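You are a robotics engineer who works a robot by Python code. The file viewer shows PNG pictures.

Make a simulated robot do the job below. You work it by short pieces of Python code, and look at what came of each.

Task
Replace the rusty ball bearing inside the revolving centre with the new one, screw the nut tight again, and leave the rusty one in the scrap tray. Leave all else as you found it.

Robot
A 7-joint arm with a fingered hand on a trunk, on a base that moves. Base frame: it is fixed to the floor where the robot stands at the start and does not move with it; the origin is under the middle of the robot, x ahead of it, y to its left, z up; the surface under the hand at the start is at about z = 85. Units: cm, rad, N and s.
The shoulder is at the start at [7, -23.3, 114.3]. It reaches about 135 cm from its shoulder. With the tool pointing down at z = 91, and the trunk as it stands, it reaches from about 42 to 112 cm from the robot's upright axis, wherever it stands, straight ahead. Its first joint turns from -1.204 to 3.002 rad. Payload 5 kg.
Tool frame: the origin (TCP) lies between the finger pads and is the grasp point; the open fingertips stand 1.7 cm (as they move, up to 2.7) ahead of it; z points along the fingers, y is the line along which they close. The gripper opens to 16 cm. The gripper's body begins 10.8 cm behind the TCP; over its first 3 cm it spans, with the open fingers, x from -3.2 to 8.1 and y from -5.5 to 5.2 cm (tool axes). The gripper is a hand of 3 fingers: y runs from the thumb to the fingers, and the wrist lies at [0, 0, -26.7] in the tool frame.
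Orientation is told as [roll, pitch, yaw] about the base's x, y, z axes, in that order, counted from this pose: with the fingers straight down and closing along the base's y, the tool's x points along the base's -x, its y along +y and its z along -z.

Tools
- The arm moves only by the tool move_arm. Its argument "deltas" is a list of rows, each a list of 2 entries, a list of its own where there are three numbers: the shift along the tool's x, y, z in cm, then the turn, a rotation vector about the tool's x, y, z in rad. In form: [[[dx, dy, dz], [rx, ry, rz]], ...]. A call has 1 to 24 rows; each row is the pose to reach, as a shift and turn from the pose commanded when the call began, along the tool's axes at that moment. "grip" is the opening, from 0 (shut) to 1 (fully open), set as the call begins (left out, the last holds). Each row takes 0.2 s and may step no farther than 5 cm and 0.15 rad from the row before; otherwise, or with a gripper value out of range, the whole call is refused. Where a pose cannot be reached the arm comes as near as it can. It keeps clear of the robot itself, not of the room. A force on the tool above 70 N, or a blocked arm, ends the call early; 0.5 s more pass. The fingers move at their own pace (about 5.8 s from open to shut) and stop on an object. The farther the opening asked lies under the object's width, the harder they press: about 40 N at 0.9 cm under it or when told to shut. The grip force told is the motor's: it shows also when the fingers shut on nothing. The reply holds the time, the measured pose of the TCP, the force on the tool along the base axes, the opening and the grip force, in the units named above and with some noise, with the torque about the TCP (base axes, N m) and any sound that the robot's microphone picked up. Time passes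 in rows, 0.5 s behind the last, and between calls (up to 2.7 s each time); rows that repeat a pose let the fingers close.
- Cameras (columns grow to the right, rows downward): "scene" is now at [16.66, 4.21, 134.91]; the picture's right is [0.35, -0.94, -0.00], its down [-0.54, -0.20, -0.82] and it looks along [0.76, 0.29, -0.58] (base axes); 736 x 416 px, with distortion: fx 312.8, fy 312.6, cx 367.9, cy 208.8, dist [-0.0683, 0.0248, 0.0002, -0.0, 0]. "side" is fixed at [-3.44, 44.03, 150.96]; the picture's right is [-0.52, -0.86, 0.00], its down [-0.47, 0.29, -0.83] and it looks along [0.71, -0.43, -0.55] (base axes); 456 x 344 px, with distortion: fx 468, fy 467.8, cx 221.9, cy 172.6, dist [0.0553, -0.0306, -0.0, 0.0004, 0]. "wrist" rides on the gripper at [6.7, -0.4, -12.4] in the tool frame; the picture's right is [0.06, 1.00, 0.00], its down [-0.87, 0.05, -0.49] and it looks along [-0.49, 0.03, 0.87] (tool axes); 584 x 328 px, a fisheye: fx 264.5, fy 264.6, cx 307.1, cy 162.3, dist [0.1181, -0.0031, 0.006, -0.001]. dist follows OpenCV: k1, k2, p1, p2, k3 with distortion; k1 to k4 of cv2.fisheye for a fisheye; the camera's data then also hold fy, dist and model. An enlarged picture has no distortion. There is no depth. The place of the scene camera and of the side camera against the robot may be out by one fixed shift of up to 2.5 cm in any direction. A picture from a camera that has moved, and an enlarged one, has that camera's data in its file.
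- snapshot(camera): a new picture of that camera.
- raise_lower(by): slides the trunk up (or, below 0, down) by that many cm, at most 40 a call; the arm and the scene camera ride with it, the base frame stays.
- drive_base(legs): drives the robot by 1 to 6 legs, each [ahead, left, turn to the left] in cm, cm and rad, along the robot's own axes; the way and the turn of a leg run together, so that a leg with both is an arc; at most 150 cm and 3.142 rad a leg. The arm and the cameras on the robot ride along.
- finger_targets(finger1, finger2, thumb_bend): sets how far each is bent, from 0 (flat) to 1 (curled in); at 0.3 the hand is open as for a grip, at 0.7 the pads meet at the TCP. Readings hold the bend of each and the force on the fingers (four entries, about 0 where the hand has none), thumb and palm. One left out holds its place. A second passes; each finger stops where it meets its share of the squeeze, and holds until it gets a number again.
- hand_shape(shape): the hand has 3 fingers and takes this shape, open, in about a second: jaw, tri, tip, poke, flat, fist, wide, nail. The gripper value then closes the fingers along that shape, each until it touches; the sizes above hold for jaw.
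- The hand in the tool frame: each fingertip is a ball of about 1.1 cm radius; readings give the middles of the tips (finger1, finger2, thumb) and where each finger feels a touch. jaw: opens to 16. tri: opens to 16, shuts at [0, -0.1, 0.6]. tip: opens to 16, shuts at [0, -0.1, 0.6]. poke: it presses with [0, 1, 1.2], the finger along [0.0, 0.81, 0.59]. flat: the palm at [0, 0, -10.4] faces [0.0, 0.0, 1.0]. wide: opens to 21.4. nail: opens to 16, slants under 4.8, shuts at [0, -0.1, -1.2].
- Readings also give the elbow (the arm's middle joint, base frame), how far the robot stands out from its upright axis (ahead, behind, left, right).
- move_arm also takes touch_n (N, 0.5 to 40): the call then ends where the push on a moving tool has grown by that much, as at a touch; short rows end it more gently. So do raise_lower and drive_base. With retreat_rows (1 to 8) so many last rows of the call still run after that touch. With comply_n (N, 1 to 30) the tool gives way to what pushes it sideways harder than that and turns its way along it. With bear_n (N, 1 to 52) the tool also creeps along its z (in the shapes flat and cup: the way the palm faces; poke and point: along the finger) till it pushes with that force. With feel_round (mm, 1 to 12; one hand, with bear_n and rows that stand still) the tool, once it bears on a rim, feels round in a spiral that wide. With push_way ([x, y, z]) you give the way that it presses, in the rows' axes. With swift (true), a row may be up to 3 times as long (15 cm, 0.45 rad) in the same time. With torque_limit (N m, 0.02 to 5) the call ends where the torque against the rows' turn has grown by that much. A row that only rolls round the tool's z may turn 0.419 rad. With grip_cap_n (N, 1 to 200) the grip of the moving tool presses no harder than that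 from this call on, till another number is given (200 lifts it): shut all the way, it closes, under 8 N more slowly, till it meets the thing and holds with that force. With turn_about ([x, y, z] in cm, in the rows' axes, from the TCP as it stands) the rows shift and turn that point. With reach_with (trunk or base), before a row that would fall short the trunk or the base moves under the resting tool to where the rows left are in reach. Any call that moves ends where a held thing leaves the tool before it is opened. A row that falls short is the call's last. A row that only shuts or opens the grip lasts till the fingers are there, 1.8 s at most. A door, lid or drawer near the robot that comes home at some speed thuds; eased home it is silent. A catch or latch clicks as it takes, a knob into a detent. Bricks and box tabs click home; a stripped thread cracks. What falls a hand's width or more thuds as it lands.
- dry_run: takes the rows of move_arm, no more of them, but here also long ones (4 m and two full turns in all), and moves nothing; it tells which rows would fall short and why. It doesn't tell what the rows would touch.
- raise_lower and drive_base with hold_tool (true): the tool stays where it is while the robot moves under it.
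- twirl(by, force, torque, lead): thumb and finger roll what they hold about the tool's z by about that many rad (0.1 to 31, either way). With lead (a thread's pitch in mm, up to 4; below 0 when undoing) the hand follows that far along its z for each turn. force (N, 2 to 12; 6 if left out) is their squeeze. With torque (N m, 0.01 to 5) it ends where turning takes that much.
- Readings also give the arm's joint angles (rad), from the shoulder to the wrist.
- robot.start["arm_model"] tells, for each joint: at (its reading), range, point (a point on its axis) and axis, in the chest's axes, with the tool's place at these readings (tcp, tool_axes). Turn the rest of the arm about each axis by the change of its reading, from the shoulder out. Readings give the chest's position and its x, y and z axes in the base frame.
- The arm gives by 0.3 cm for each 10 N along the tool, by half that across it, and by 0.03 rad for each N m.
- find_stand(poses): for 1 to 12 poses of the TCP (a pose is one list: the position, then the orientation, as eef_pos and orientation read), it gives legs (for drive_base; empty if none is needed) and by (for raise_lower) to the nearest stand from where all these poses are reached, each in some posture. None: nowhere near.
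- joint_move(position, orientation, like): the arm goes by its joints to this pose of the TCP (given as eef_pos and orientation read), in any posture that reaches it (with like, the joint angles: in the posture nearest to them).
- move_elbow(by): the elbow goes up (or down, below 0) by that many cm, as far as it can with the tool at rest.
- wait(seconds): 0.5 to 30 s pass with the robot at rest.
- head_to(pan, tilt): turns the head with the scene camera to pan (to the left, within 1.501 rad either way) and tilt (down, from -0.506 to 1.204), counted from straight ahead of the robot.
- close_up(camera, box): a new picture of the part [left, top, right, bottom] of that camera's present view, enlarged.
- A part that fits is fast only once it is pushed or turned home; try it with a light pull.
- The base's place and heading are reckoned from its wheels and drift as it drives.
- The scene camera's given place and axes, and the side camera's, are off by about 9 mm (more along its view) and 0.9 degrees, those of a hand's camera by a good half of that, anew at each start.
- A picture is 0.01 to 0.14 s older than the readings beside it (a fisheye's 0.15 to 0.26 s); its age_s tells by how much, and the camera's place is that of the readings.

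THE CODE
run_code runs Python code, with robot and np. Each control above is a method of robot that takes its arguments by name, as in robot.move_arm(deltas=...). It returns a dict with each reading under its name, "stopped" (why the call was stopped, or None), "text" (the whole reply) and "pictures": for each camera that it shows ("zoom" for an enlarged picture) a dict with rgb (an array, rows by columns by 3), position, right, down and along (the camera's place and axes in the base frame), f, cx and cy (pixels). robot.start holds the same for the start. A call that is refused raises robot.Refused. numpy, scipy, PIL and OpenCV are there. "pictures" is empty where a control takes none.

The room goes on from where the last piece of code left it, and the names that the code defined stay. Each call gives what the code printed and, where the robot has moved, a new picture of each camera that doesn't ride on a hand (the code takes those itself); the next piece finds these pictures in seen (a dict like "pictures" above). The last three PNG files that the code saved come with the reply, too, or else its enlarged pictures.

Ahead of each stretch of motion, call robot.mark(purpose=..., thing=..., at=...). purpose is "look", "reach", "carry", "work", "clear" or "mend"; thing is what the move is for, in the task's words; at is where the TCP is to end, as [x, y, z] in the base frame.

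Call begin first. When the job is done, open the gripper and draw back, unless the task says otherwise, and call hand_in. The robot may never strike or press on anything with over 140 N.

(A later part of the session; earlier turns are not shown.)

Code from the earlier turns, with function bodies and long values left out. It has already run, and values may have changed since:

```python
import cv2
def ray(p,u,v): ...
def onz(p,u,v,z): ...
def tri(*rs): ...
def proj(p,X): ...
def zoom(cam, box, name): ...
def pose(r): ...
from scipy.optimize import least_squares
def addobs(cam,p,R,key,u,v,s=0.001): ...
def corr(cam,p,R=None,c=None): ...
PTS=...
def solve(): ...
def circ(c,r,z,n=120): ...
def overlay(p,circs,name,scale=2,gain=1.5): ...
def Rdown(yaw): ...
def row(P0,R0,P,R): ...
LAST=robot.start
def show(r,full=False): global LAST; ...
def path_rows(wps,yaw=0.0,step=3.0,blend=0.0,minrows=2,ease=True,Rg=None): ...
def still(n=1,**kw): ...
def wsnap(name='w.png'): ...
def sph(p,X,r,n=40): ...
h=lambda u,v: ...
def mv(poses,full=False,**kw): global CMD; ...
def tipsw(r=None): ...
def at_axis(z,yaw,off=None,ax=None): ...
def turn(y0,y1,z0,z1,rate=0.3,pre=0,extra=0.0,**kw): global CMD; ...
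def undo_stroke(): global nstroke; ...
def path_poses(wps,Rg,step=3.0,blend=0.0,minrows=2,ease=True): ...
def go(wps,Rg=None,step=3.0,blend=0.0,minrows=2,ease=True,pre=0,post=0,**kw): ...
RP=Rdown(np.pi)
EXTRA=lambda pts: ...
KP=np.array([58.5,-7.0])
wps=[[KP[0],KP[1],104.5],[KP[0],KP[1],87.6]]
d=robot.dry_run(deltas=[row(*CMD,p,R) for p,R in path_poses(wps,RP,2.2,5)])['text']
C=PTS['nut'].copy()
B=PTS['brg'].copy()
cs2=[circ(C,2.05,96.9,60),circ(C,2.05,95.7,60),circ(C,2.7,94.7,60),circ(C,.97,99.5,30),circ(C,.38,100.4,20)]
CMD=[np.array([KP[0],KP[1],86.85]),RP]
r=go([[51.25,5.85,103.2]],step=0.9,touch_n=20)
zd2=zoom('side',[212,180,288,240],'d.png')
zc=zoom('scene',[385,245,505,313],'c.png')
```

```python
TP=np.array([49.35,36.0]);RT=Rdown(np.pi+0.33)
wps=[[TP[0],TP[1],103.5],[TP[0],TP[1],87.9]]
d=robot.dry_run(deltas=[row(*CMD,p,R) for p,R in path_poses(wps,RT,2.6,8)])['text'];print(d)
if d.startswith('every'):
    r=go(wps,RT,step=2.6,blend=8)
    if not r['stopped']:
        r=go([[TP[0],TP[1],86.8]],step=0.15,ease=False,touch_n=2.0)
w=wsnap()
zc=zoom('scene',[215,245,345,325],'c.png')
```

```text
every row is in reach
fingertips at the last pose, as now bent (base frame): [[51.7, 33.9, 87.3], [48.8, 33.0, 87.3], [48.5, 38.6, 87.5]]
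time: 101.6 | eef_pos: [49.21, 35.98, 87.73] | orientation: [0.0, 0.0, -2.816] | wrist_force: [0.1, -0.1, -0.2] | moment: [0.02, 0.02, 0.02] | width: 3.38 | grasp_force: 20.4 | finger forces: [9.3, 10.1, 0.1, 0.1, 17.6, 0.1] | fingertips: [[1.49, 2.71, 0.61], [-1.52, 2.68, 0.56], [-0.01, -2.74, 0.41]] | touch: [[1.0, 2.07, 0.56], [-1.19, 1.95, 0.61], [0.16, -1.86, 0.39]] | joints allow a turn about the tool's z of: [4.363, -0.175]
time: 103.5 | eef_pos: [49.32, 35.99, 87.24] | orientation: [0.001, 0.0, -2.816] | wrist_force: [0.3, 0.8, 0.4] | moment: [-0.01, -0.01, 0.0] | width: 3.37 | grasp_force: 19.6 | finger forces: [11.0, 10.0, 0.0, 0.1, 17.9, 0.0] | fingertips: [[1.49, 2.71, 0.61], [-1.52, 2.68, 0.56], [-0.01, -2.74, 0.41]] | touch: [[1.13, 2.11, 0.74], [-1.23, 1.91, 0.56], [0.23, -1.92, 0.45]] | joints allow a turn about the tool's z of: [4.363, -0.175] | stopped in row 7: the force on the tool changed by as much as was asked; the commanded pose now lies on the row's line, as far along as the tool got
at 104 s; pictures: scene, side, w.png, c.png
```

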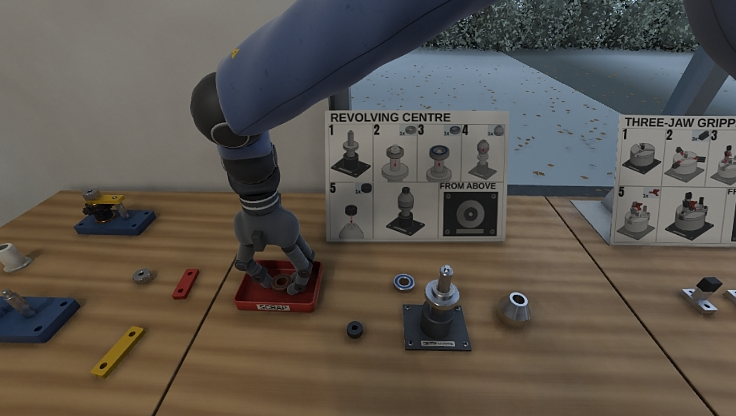

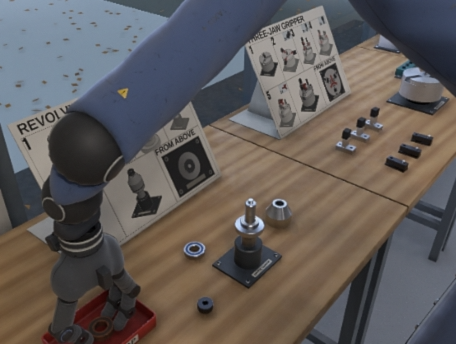

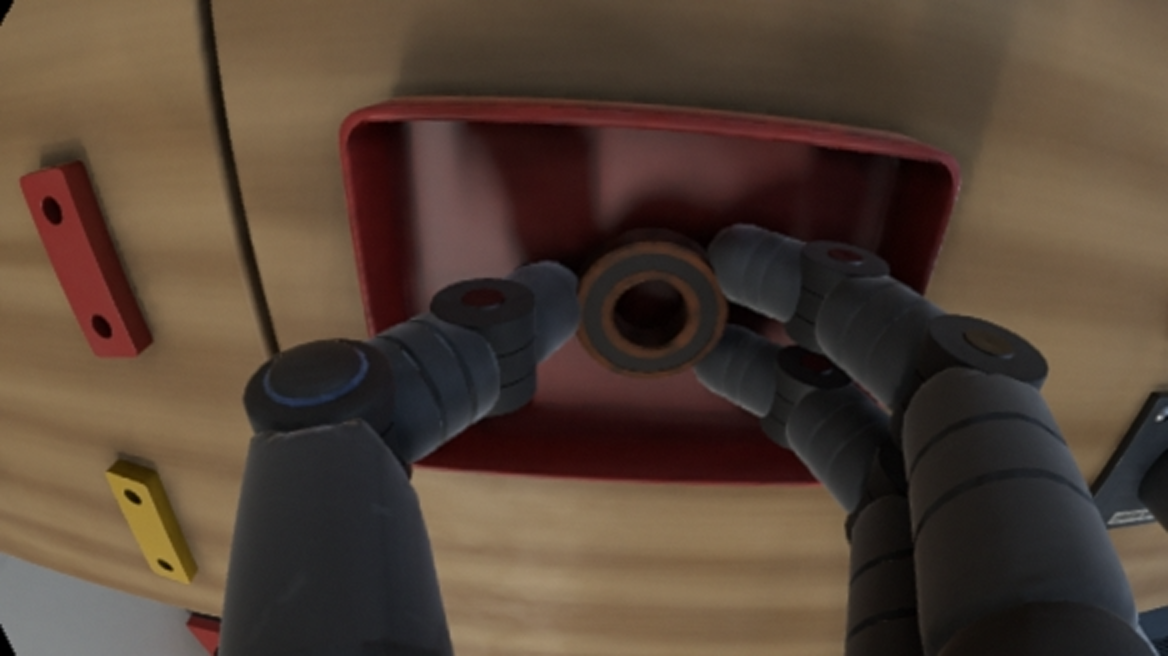

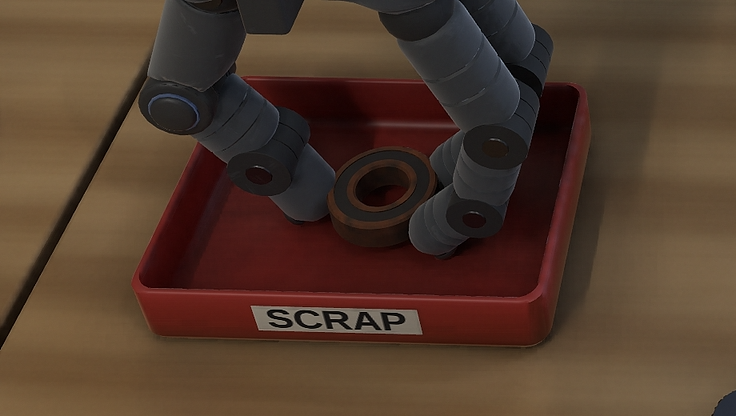

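```python
CMD=[np.array([TP[0],TP[1],87.25]),RT]
robot.mark(purpose='clear',thing='rusty ball bearing',at=[49.3,36,93])
r=mv([(CMD[0]+[0,0,0.08],RT)],grip=0.33)
robot.mark(purpose='reach',thing='new ball bearing',at=[58.7,13.75,86.8])
r=go([[TP[0],TP[1],94.5],[58.7,13.73,94.5],[58.7,13.73,88.6]],RP,step=2.4,blend=[3.5,3])
P6,R6=pose(LAST)
zb=zoom('wrist',[255,85,395,215],'b.png')
q=corr('wrist',zb,R6);overlay(q,[circ(B,2.05,B[2],50),circ(B,1.0,B[2],30)],'b.png')
zc=zoom('scene',[215,245,345,325],'c.png')
```

```text
time: 104.7 | eef_pos: [49.3, 36.0, 87.4] | orientation: [0.0, 0.0, -2.816] | wrist_force: [0.1, -0.5, 0.9] | moment: [0.02, -0.01, 0.02] | width: 5.29 | grasp_force: 0.0 | finger forces: [0.1, 0.1, 0.0, 0.1, 0.0, 0.0] | fingertips: [[1.49, 3.69, 0.61], [-1.52, 3.6, 0.66], [-0.01, -3.72, 0.48]] | joints allow a turn about the tool's z of: [4.363, -0.175]
time: 109.5 | eef_pos: [58.72, 13.85, 88.62] | orientation: [-0.002, -0.005, 3.137] | wrist_force: [-0.4, 0.0, 0.1] | moment: [0.01, -0.02, 0.04] | width: 5.32 | grasp_force: 0.1 | finger forces: [0.0, 0.0, 0.1, 0.1, 0.0, 0.0] | fingertips: [[1.49, 3.69, 0.61], [-1.41, 3.64, 0.65], [-0.01, -3.72, 0.48]] | joints allow a turn about the tool's z of: [4.363, -1.92]
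at 110 s; pictures: scene, side, b.png, c.png
```

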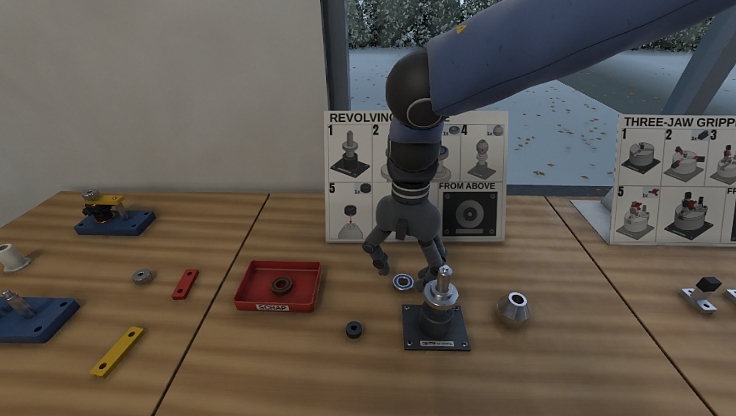

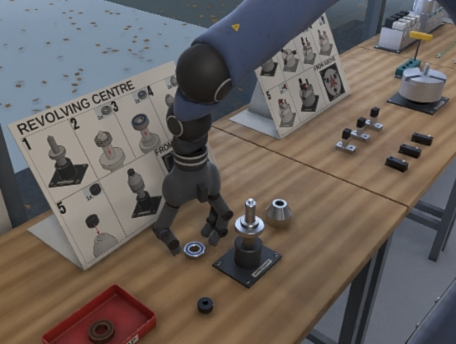

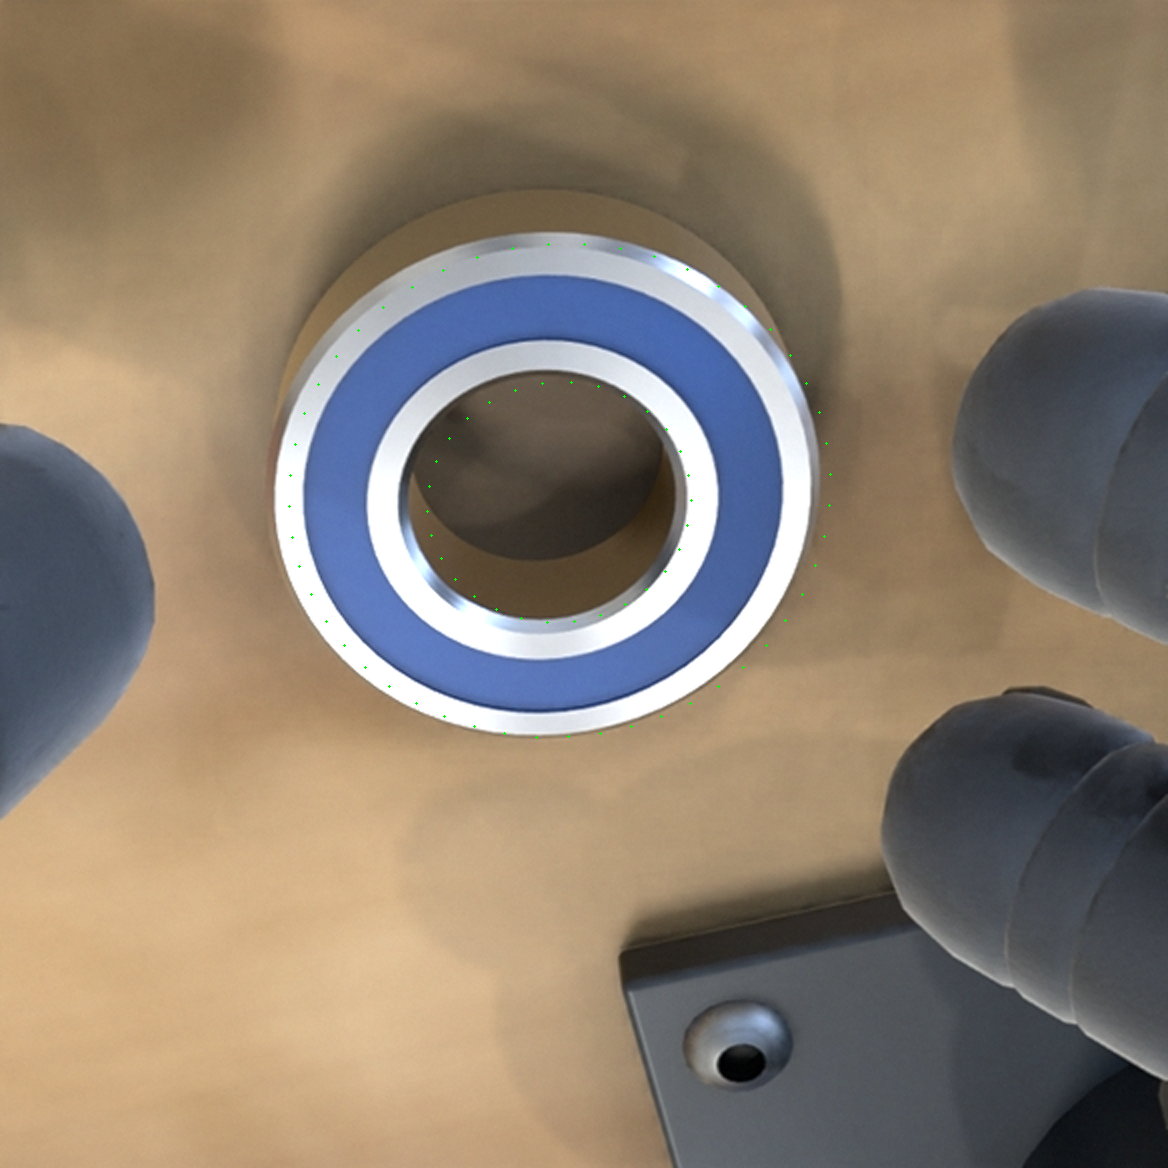

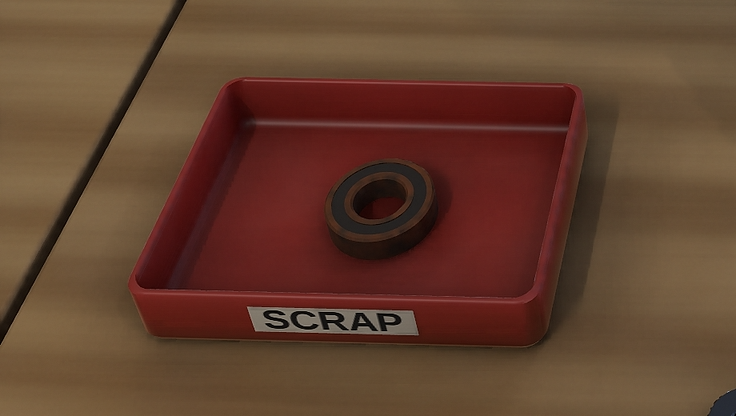

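```python
print(onz(q,*h(543,500),B[2]))
r=go([[58.7,13.8,86.5]],step=0.22,ease=False,touch_n=3.0)
CMD=[np.array([58.7,13.8,r['eef_pos'][2]]),RP]
r=mv([tuple(CMD)]*3,grip=0.0,grip_cap_n=12,bear_n=4)
print(tipsw())
zb=zoom('wrist',[255,105,395,235],'b.png')
zd2=zoom('side',[157,218,233,278],'d.png')
zc=zoom('scene',[350,250,460,312],'c.png')
```

```text
[58.716 13.706 86.22 ]
time: 112.1 | eef_pos: [58.77, 13.75, 86.91] | orientation: [0.0, -0.005, 3.137] | wrist_force: [0.2, 0.7, 1.7] | moment: [-0.08, 0.04, 0.06] | width: 5.29 | grasp_force: 0.0 | finger forces: [0.0, 1.9, 0.0, 0.0, 0.0, 0.1] | fingertips: [[1.49, 3.69, 0.61], [-1.41, 3.64, 0.65], [-0.01, -3.72, 0.48]] | touch: [-, [-1.29, 3.54, 1.87], -] | joints allow a turn about the tool's z of: [4.363, -1.92] | stopped in row 10: the force on the tool changed by as much as was asked; the commanded pose now lies on the row's line, as far along as the tool got
time: 114.2 | eef_pos: [58.79, 13.75, 86.86] | orientation: [0.0, -0.005, 3.137] | wrist_force: [-0.9, -0.8, 4.3] | mean force: [-1.18, -0.54, 4.04] | moment: [-0.07, 0.01, 0.03] | width: 3.26 | grasp_force: 12.6 | finger forces: [4.5, 7.0, 0.1, 0.0, 9.7, 0.0] | fingertips: [[1.47, 2.65, 0.64], [-1.5, 2.56, 0.63], [0.04, -2.75, 0.42]] | touch: [[1.17, 1.89, 0.68], [-1.24, 2.13, 1.04], [-0.05, -1.86, 0.68]] | joints allow a turn about the tool's z of: [4.363, -1.92]
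[[60.245 11.093 86.213]
 [57.275 11.197 86.238]
 [58.841 16.5   86.44 ]]
at 114 s; pictures: scene, side, b.png, d.png, c.png
```

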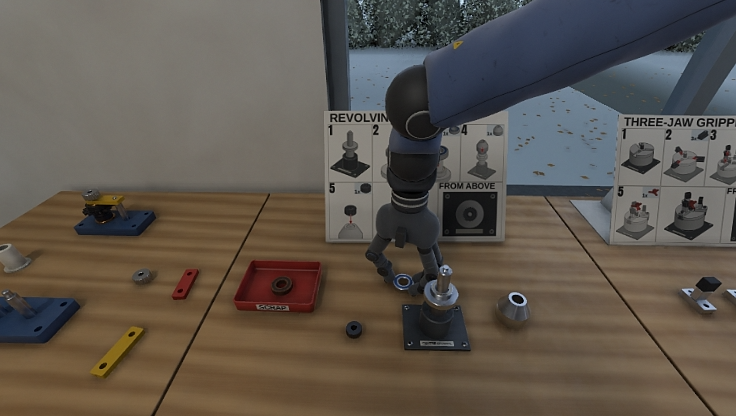

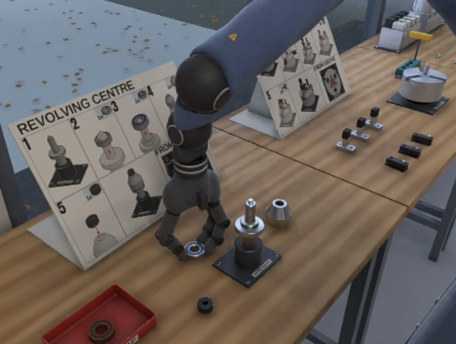

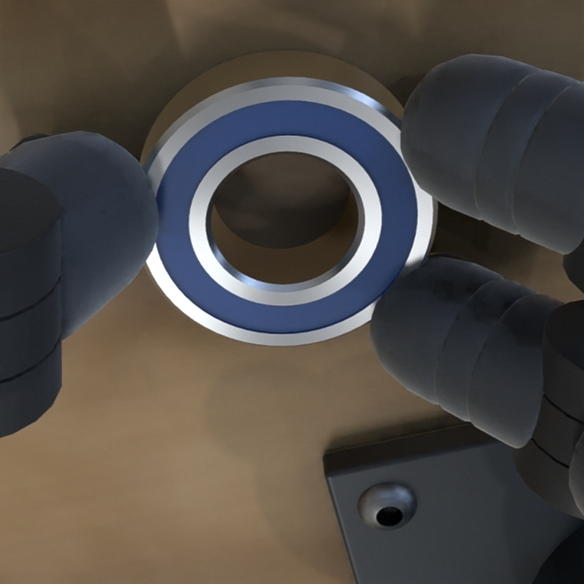

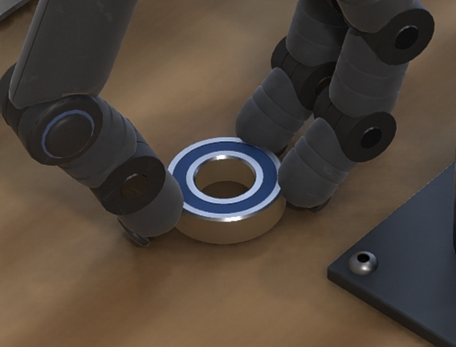

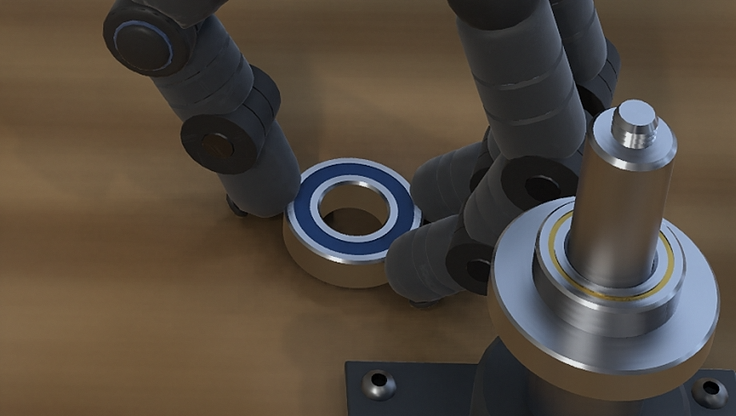

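```python
zb_prev=zb
robot.mark(purpose='carry',thing='new ball bearing',at=[51.2,5.85,97.55])
CMD=[np.array([58.7,13.8,86.76]),RP]
r=go([[58.7,13.8,89.5]],step=0.7)
zb=zoom('wrist',[255,105,395,235],'b.png')
zd2=zoom('side',[157,208,233,268],'d.png')
zc=zoom('scene',[350,245,460,307],'c.png')
```

```text
time: 115.7 | eef_pos: [58.65, 13.74, 89.52] | orientation: [-0.002, -0.003, 3.137] | wrist_force: [-0.7, -0.2, -0.5] | moment: [-0.02, -0.01, 0.01] | width: 3.23 | grasp_force: 12.0 | finger forces: [4.1, 4.9, 0.0, 0.0, 8.5, 0.0] | fingertips: [[1.47, 2.65, 0.64], [-1.5, 2.56, 0.63], [0.01, -2.72, 0.52]] | touch: [[1.08, 1.94, 0.84], [-1.11, 1.89, 0.68], [0.01, -1.82, 0.76]] | joints allow a turn about the tool's z of: [4.363, -1.92]
at 116 s; pictures: scene, side, b.png, d.png, c.png
```

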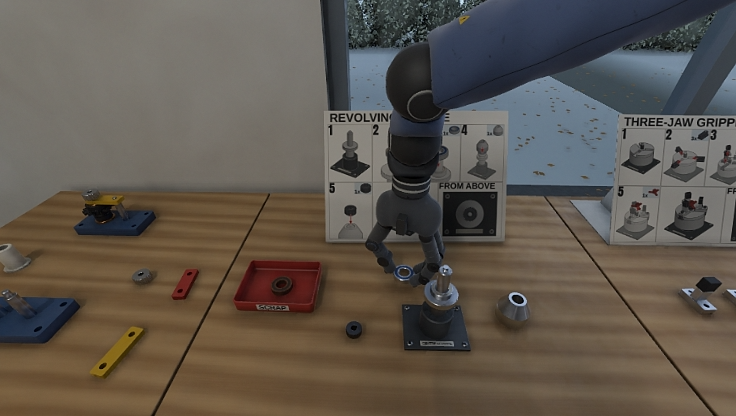

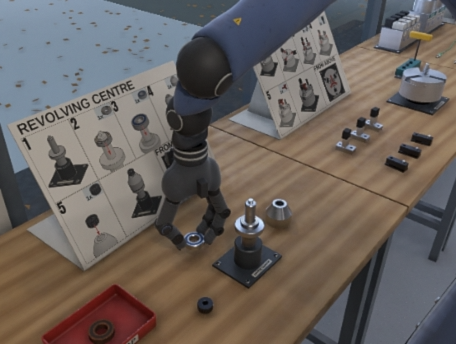

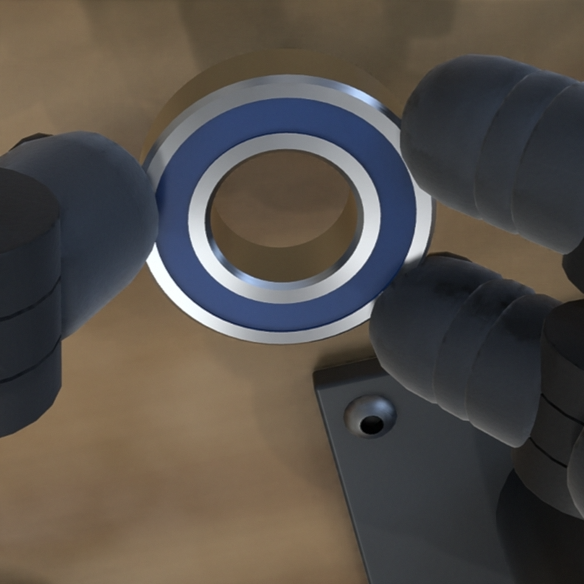

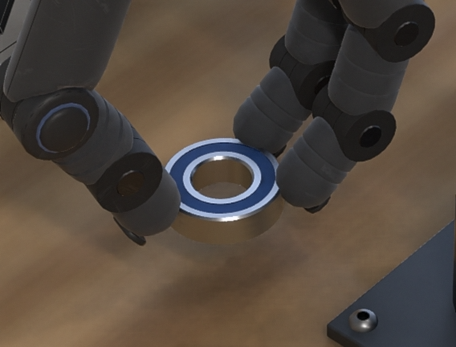

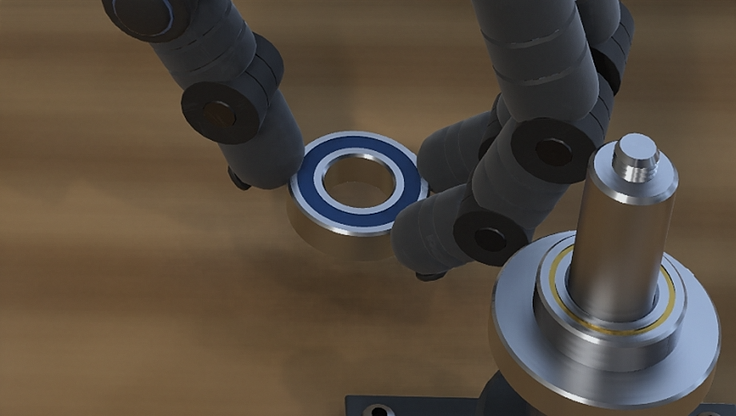

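```python
r=go([[58.7,13.8,104.2],[51.22,5.87,104.2],[51.22,5.87,102.0]],step=1.6,blend=[3,1.2])
P7,R7=pose(LAST)
zb=zoom('wrist',[255,105,395,235],'b0.png')
zd2=zoom('side',[212,175,288,235],'d0.png')
zc=zoom('scene',[392,240,502,302],'c0.png')
cs3=[circ(C,.97,99.5,40),circ(C,.38,100.33,20)]
overlay(corr('wrist',zb,R7),cs3+[circ(C,1.0,P7[2]-1.9,50),circ(C,1.8,P7[2]-.7,50)],'b.png')
overlay(corr('side',zd2),cs3+[circ(C,1.8,P7[2]-.7,50)],'d.png');overlay(corr('scene',zc),cs3+[circ(C,1.8,P7[2]-.7,50)],'c.png')
```

```text
time: 121.1 | eef_pos: [51.1, 5.99, 101.87] | orientation: [-0.002, -0.005, 3.137] | wrist_force: [0.0, -1.1, -0.9] | moment: [-0.01, 0.0, 0.03] | width: 3.23 | grasp_force: 12.2 | finger forces: [4.0, 5.0, 0.1, 0.0, 8.6, 0.0] | fingertips: [[1.47, 2.65, 0.64], [-1.5, 2.56, 0.63], [0.01, -2.72, 0.52]] | touch: [[1.01, 1.96, 0.76], [-1.14, 1.88, 0.68], [0.01, -1.81, 0.77]] | joints allow a turn about the tool's z of: [4.189, -1.92]
at 121 s; pictures: scene, side, b.png, d.png, c.png
```

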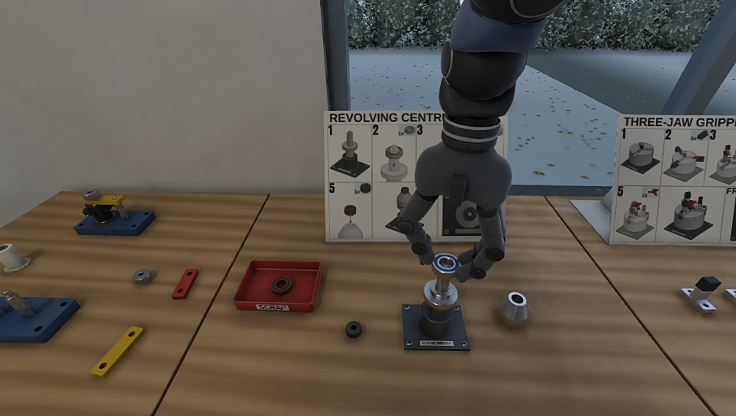

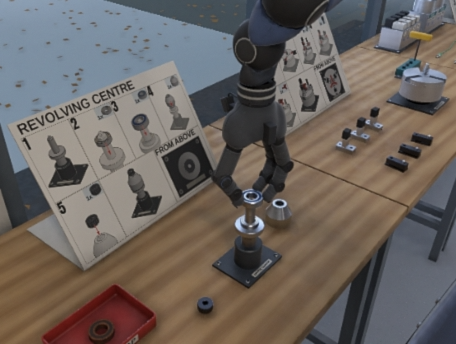

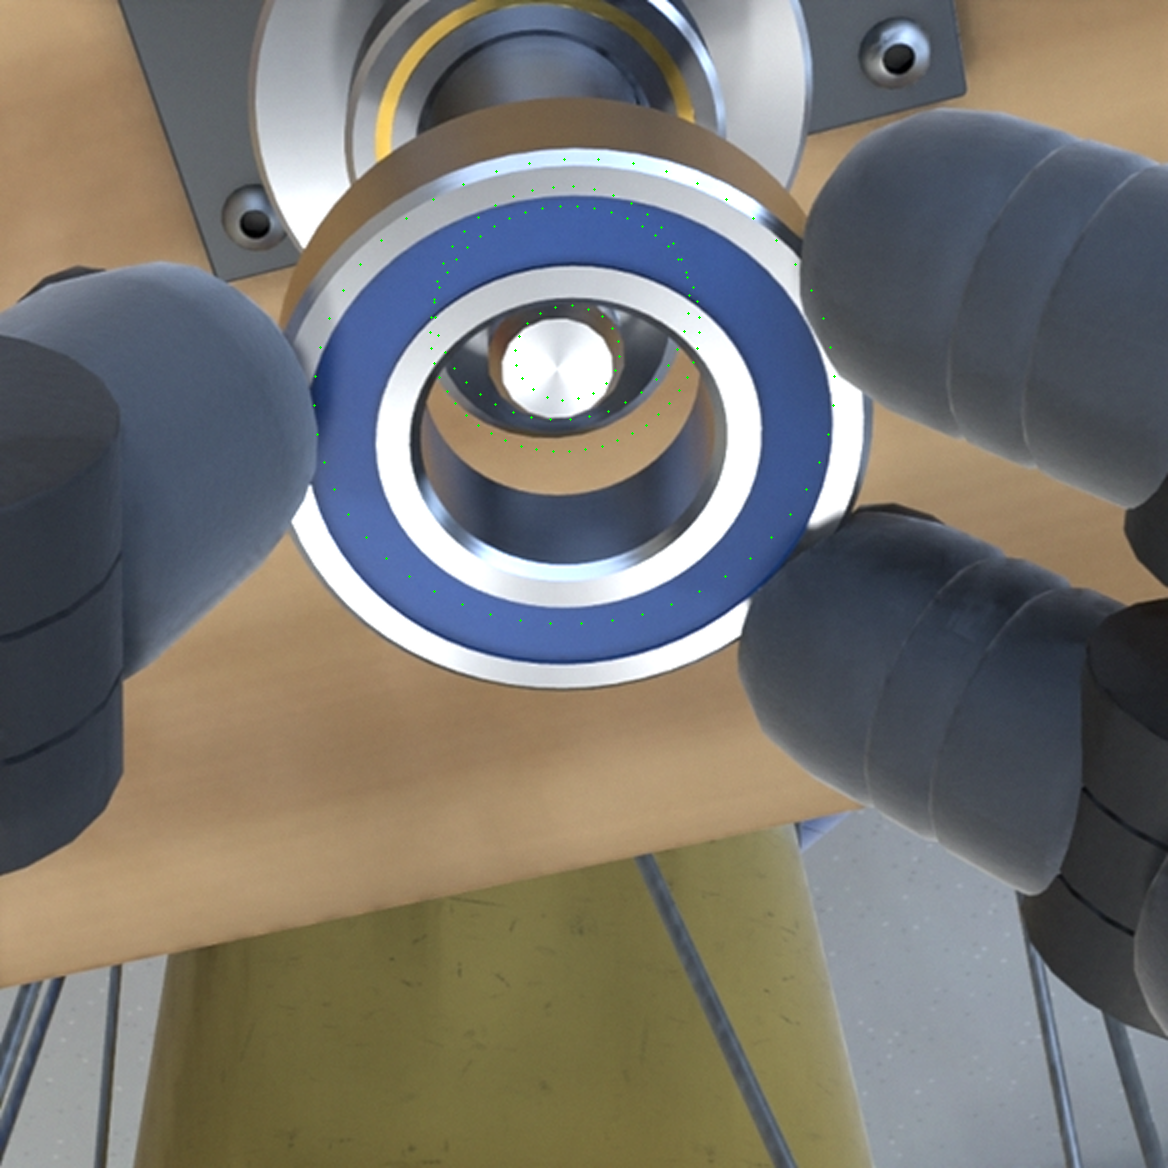

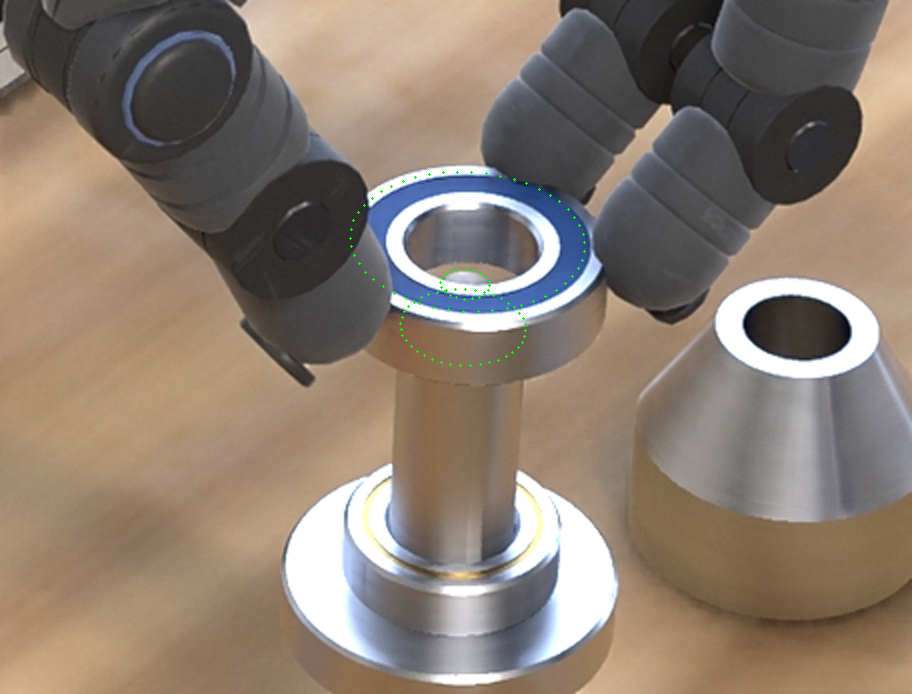

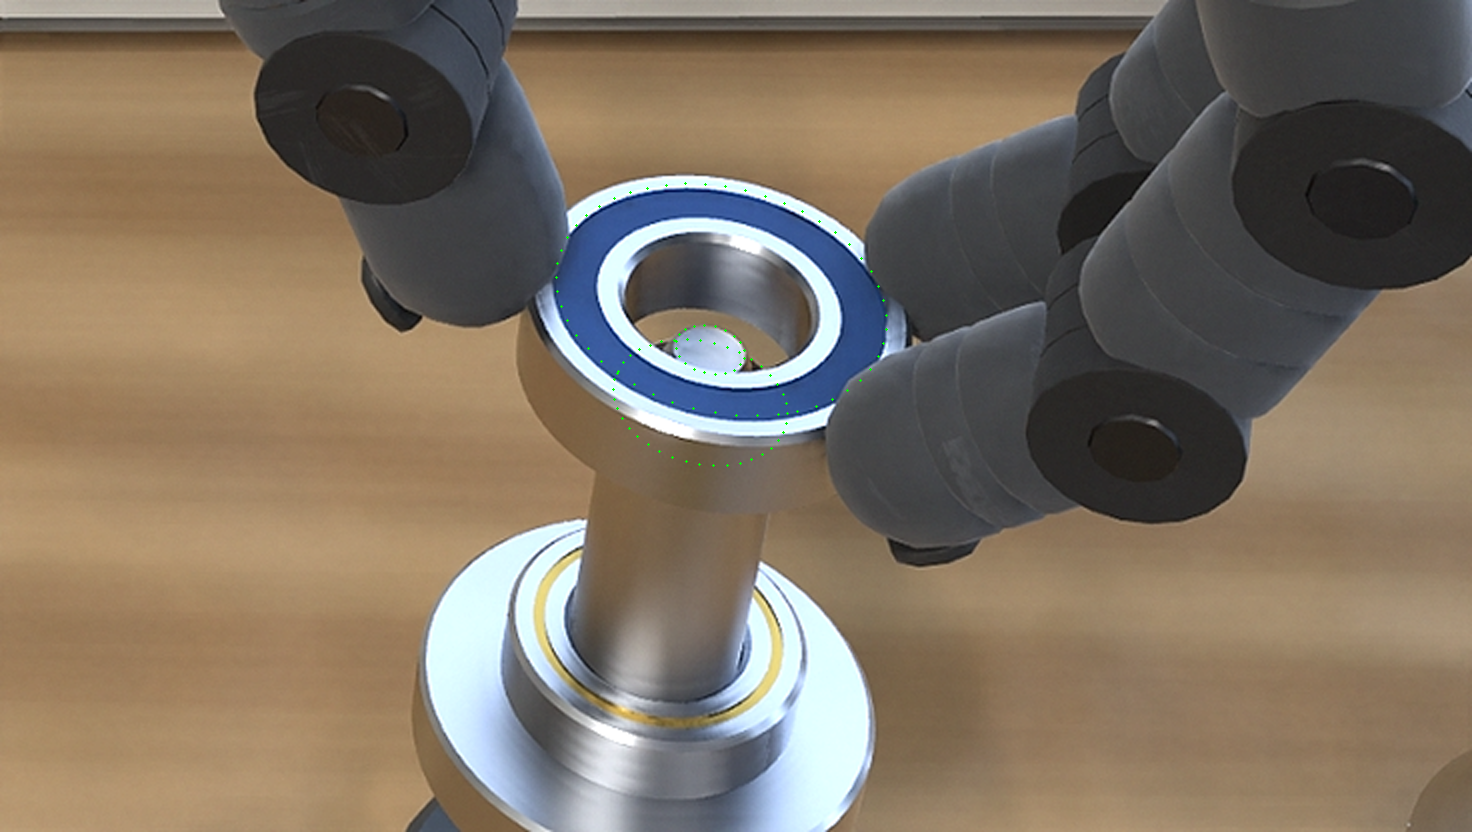

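```python
qw,qs,qd=corr('wrist',zb,R7),corr('scene',zc),corr('side',zd2)
st=tri(ray(qw,*h(557,369)),ray(qs,*h(709,351)));print(st)
def blue_ring(q):
    im=q['rgb'].astype(int);m=((im[...,2]-im[...,0]>28)&(im[...,0]<0.62*im[...,2])).astype(np.uint8)
    cn,hi=cv2.findContours(m,cv2.RETR_CCOMP,cv2.CHAIN_APPROX_NONE)
    inner=[c for c,h_ in zip(cn,hi[0]) if h_[3]>=0];return max(inner,key=cv2.contourArea)[:,0].astype(float)
def fit_circle(views,c0,r0):
    rs=[[ray(q,*p) for p in pts[::4]] for q,pts in views]
    O=np.array([a[0] for v in rs for a in v]);D=np.array([a[1] for v in rs for a in v])
    def res(x):
        n=np.array([x[3],x[4],1]);t=((x[:3]-O)@n)/(D@n);return np.linalg.norm(O+D*t[:,None]-x[:3],axis=1)-x[5]
    s=least_squares(res,np.r_[c0,0,0,r0],loss='soft_l1',f_scale=.03);return s.x,np.std(s.fun)
v=[(q,blue_ring(q)) for q in(qw,qs,qd)];print([len(a[1]) for a in v])
print(fit_circle(v[:2],[51.2,5.8,101.2],1.3),fit_circle(v,[51.2,5.8,101.2],1.3))
```

```text
(array([ 51.117,   5.825, 100.396]), [np.float64(0.031864072432398305), np.float64(0.03186407243239623)])
[521, 299, 205]
(array([ 50.985,   5.806, 101.314,   0.013,   0.004,   1.344]), np.float64(0.010542255786003108)) (array([ 50.982,   5.815, 101.302,   0.007,   0.015,   1.347]), np.float64(0.020781216803434033))
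at 121 s; pictures: none, as the robot has not moved
```

```python
ps=[([51.35,5.88,z],RP) for z in (101.9,101.75,101.6,101.45,101.25,101.0,100.6,100.1,99.6,99.1,98.6,98.2,97.9,97.7,97.5,97.35,97.2)]
r=mv(ps,touch_n=5)
zb=zoom('wrist',[255,105,395,235],'b.png')
zd2=zoom('side',[212,185,288,245],'d.png')
zc=zoom('scene',[385,250,505,318],'c.png')
```

```text
time: 125.0 | eef_pos: [51.39, 5.88, 97.66] | orientation: [-0.007, -0.004, 3.138] | wrist_force: [-1.1, 0.1, 3.5] | moment: [0.06, -0.02, 0.03] | width: 3.15 | grasp_force: 4.9 | finger forces: [2.3, 3.5, 0.0, 0.1, 7.0, 0.0] | fingertips: [[1.47, 2.65, 0.64], [-1.5, 2.56, 0.63], [-0.05, -2.64, 0.39]] | touch: [[1.11, 1.82, 0.88], [-1.14, 1.89, 0.95], [0.0, -1.92, 0.94]] | joints allow a turn about the tool's z of: [4.189, -1.92] | stopped in row 17: the force on the tool changed by as much as was asked; the commanded pose now lies on the row's line, as far along as the tool got
at 125 s; pictures: scene, side, b.png, d.png, c.png
```

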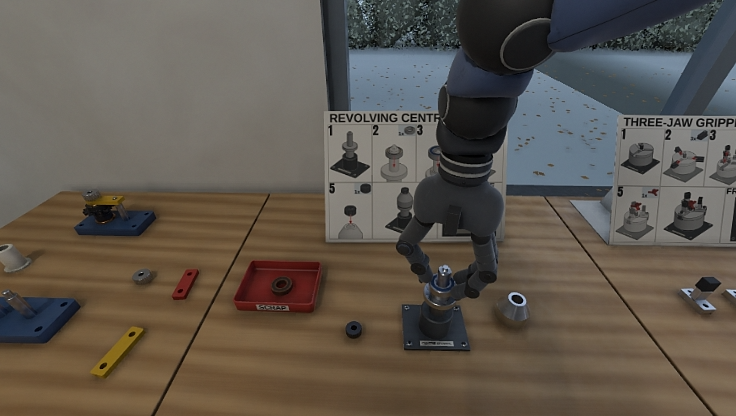

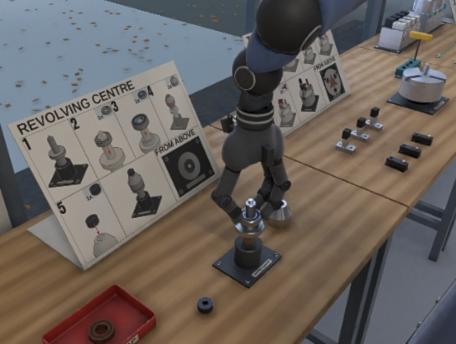

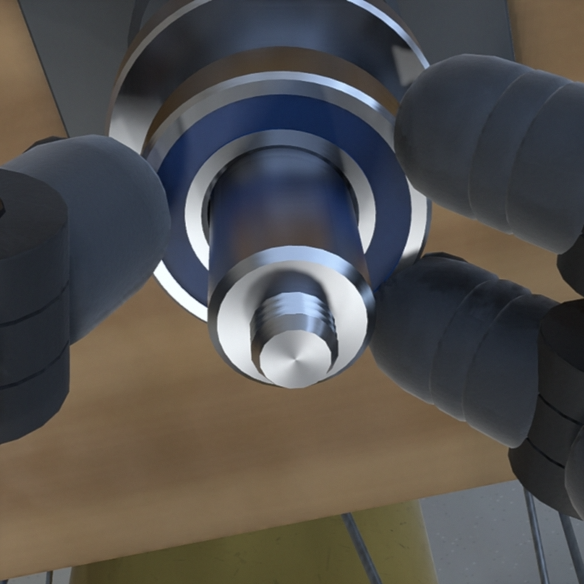

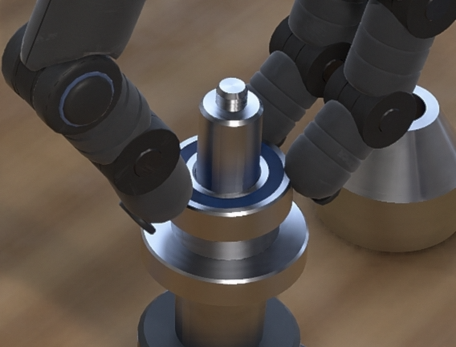

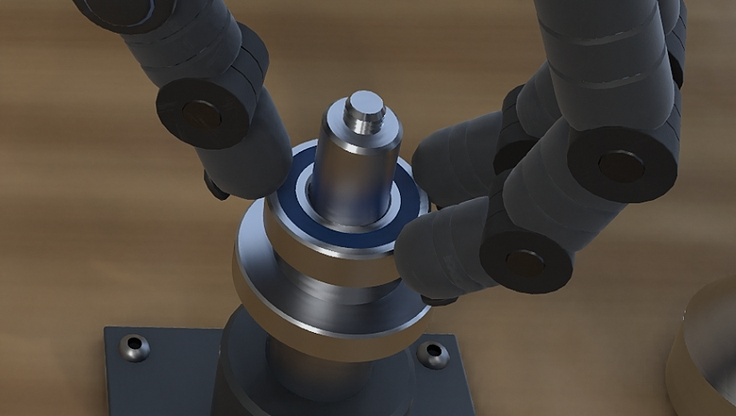

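```python
print(onz(qd,*h(798,328),89.65))
CMD=[np.array([51.35,5.88,97.62]),RP]
robot.mark(purpose='clear',thing='new ball bearing',at=[51.3,5.9,104])
r=mv([(CMD[0]+[0,0,0.05],RP)],grip=0.32)
robot.mark(purpose='reach',thing='cone of the revolving centre',at=[58.5,-7,87.0])
r=go([[51.35,5.88,104.5],[KP[0],KP[1],104.5],[KP[0],KP[1],90.5]],step=2.2,blend=[2,5],grip=0.47)
P8,R8=pose(LAST)
zb=zoom('wrist',[245,85,405,215],'b.png')
overlay(corr('wrist',zb,R8),[circ([58.46,-7.15],1.5,89.65,50),circ([58.46,-7.15],2.85,87.25,50)],'b.png',gain=1)
zd2=zoom('side',[212,185,288,245],'d.png')
zc=zoom('scene',[385,250,505,318],'c.png')
overlay(corr('side',zd2),cs2,'d.png');overlay(corr('scene',zc),cs2,'c.png')
```

```text
[58.589 -7.103 89.65 ]
time: 126.6 | eef_pos: [51.42, 5.91, 97.6] | orientation: [-0.003, -0.002, 3.137] | wrist_force: [-0.4, 0.0, -0.7] | moment: [0.02, 0.01, 0.01] | width: 5.15 | grasp_force: 0.1 | finger forces: [0.0, 0.1, 0.0, 0.0, 0.0, 0.0] | fingertips: [[1.5, 3.55, 0.59], [-1.47, 3.63, 0.69], [0.04, -3.7, 0.51]] | joints allow a turn about the tool's z of: [4.189, -1.92]
time: 132.0 | eef_pos: [58.46, -7.19, 90.5] | orientation: [-0.003, -0.002, 3.137] | wrist_force: [0.3, -0.3, -0.9] | moment: [0.0, -0.01, -0.02] | width: 7.45 | grasp_force: 0.2 | finger forces: [0.0, 0.0, 0.0, 0.0, 0.0, 0.1] | fingertips: [[1.54, 4.77, 0.6], [-1.51, 4.79, 0.63], [-0.01, -4.97, 0.52]] | joints allow a turn about the tool's z of: [4.363, -1.571]
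at 132 s; pictures: scene, side, b.png, d.png, c.png
```

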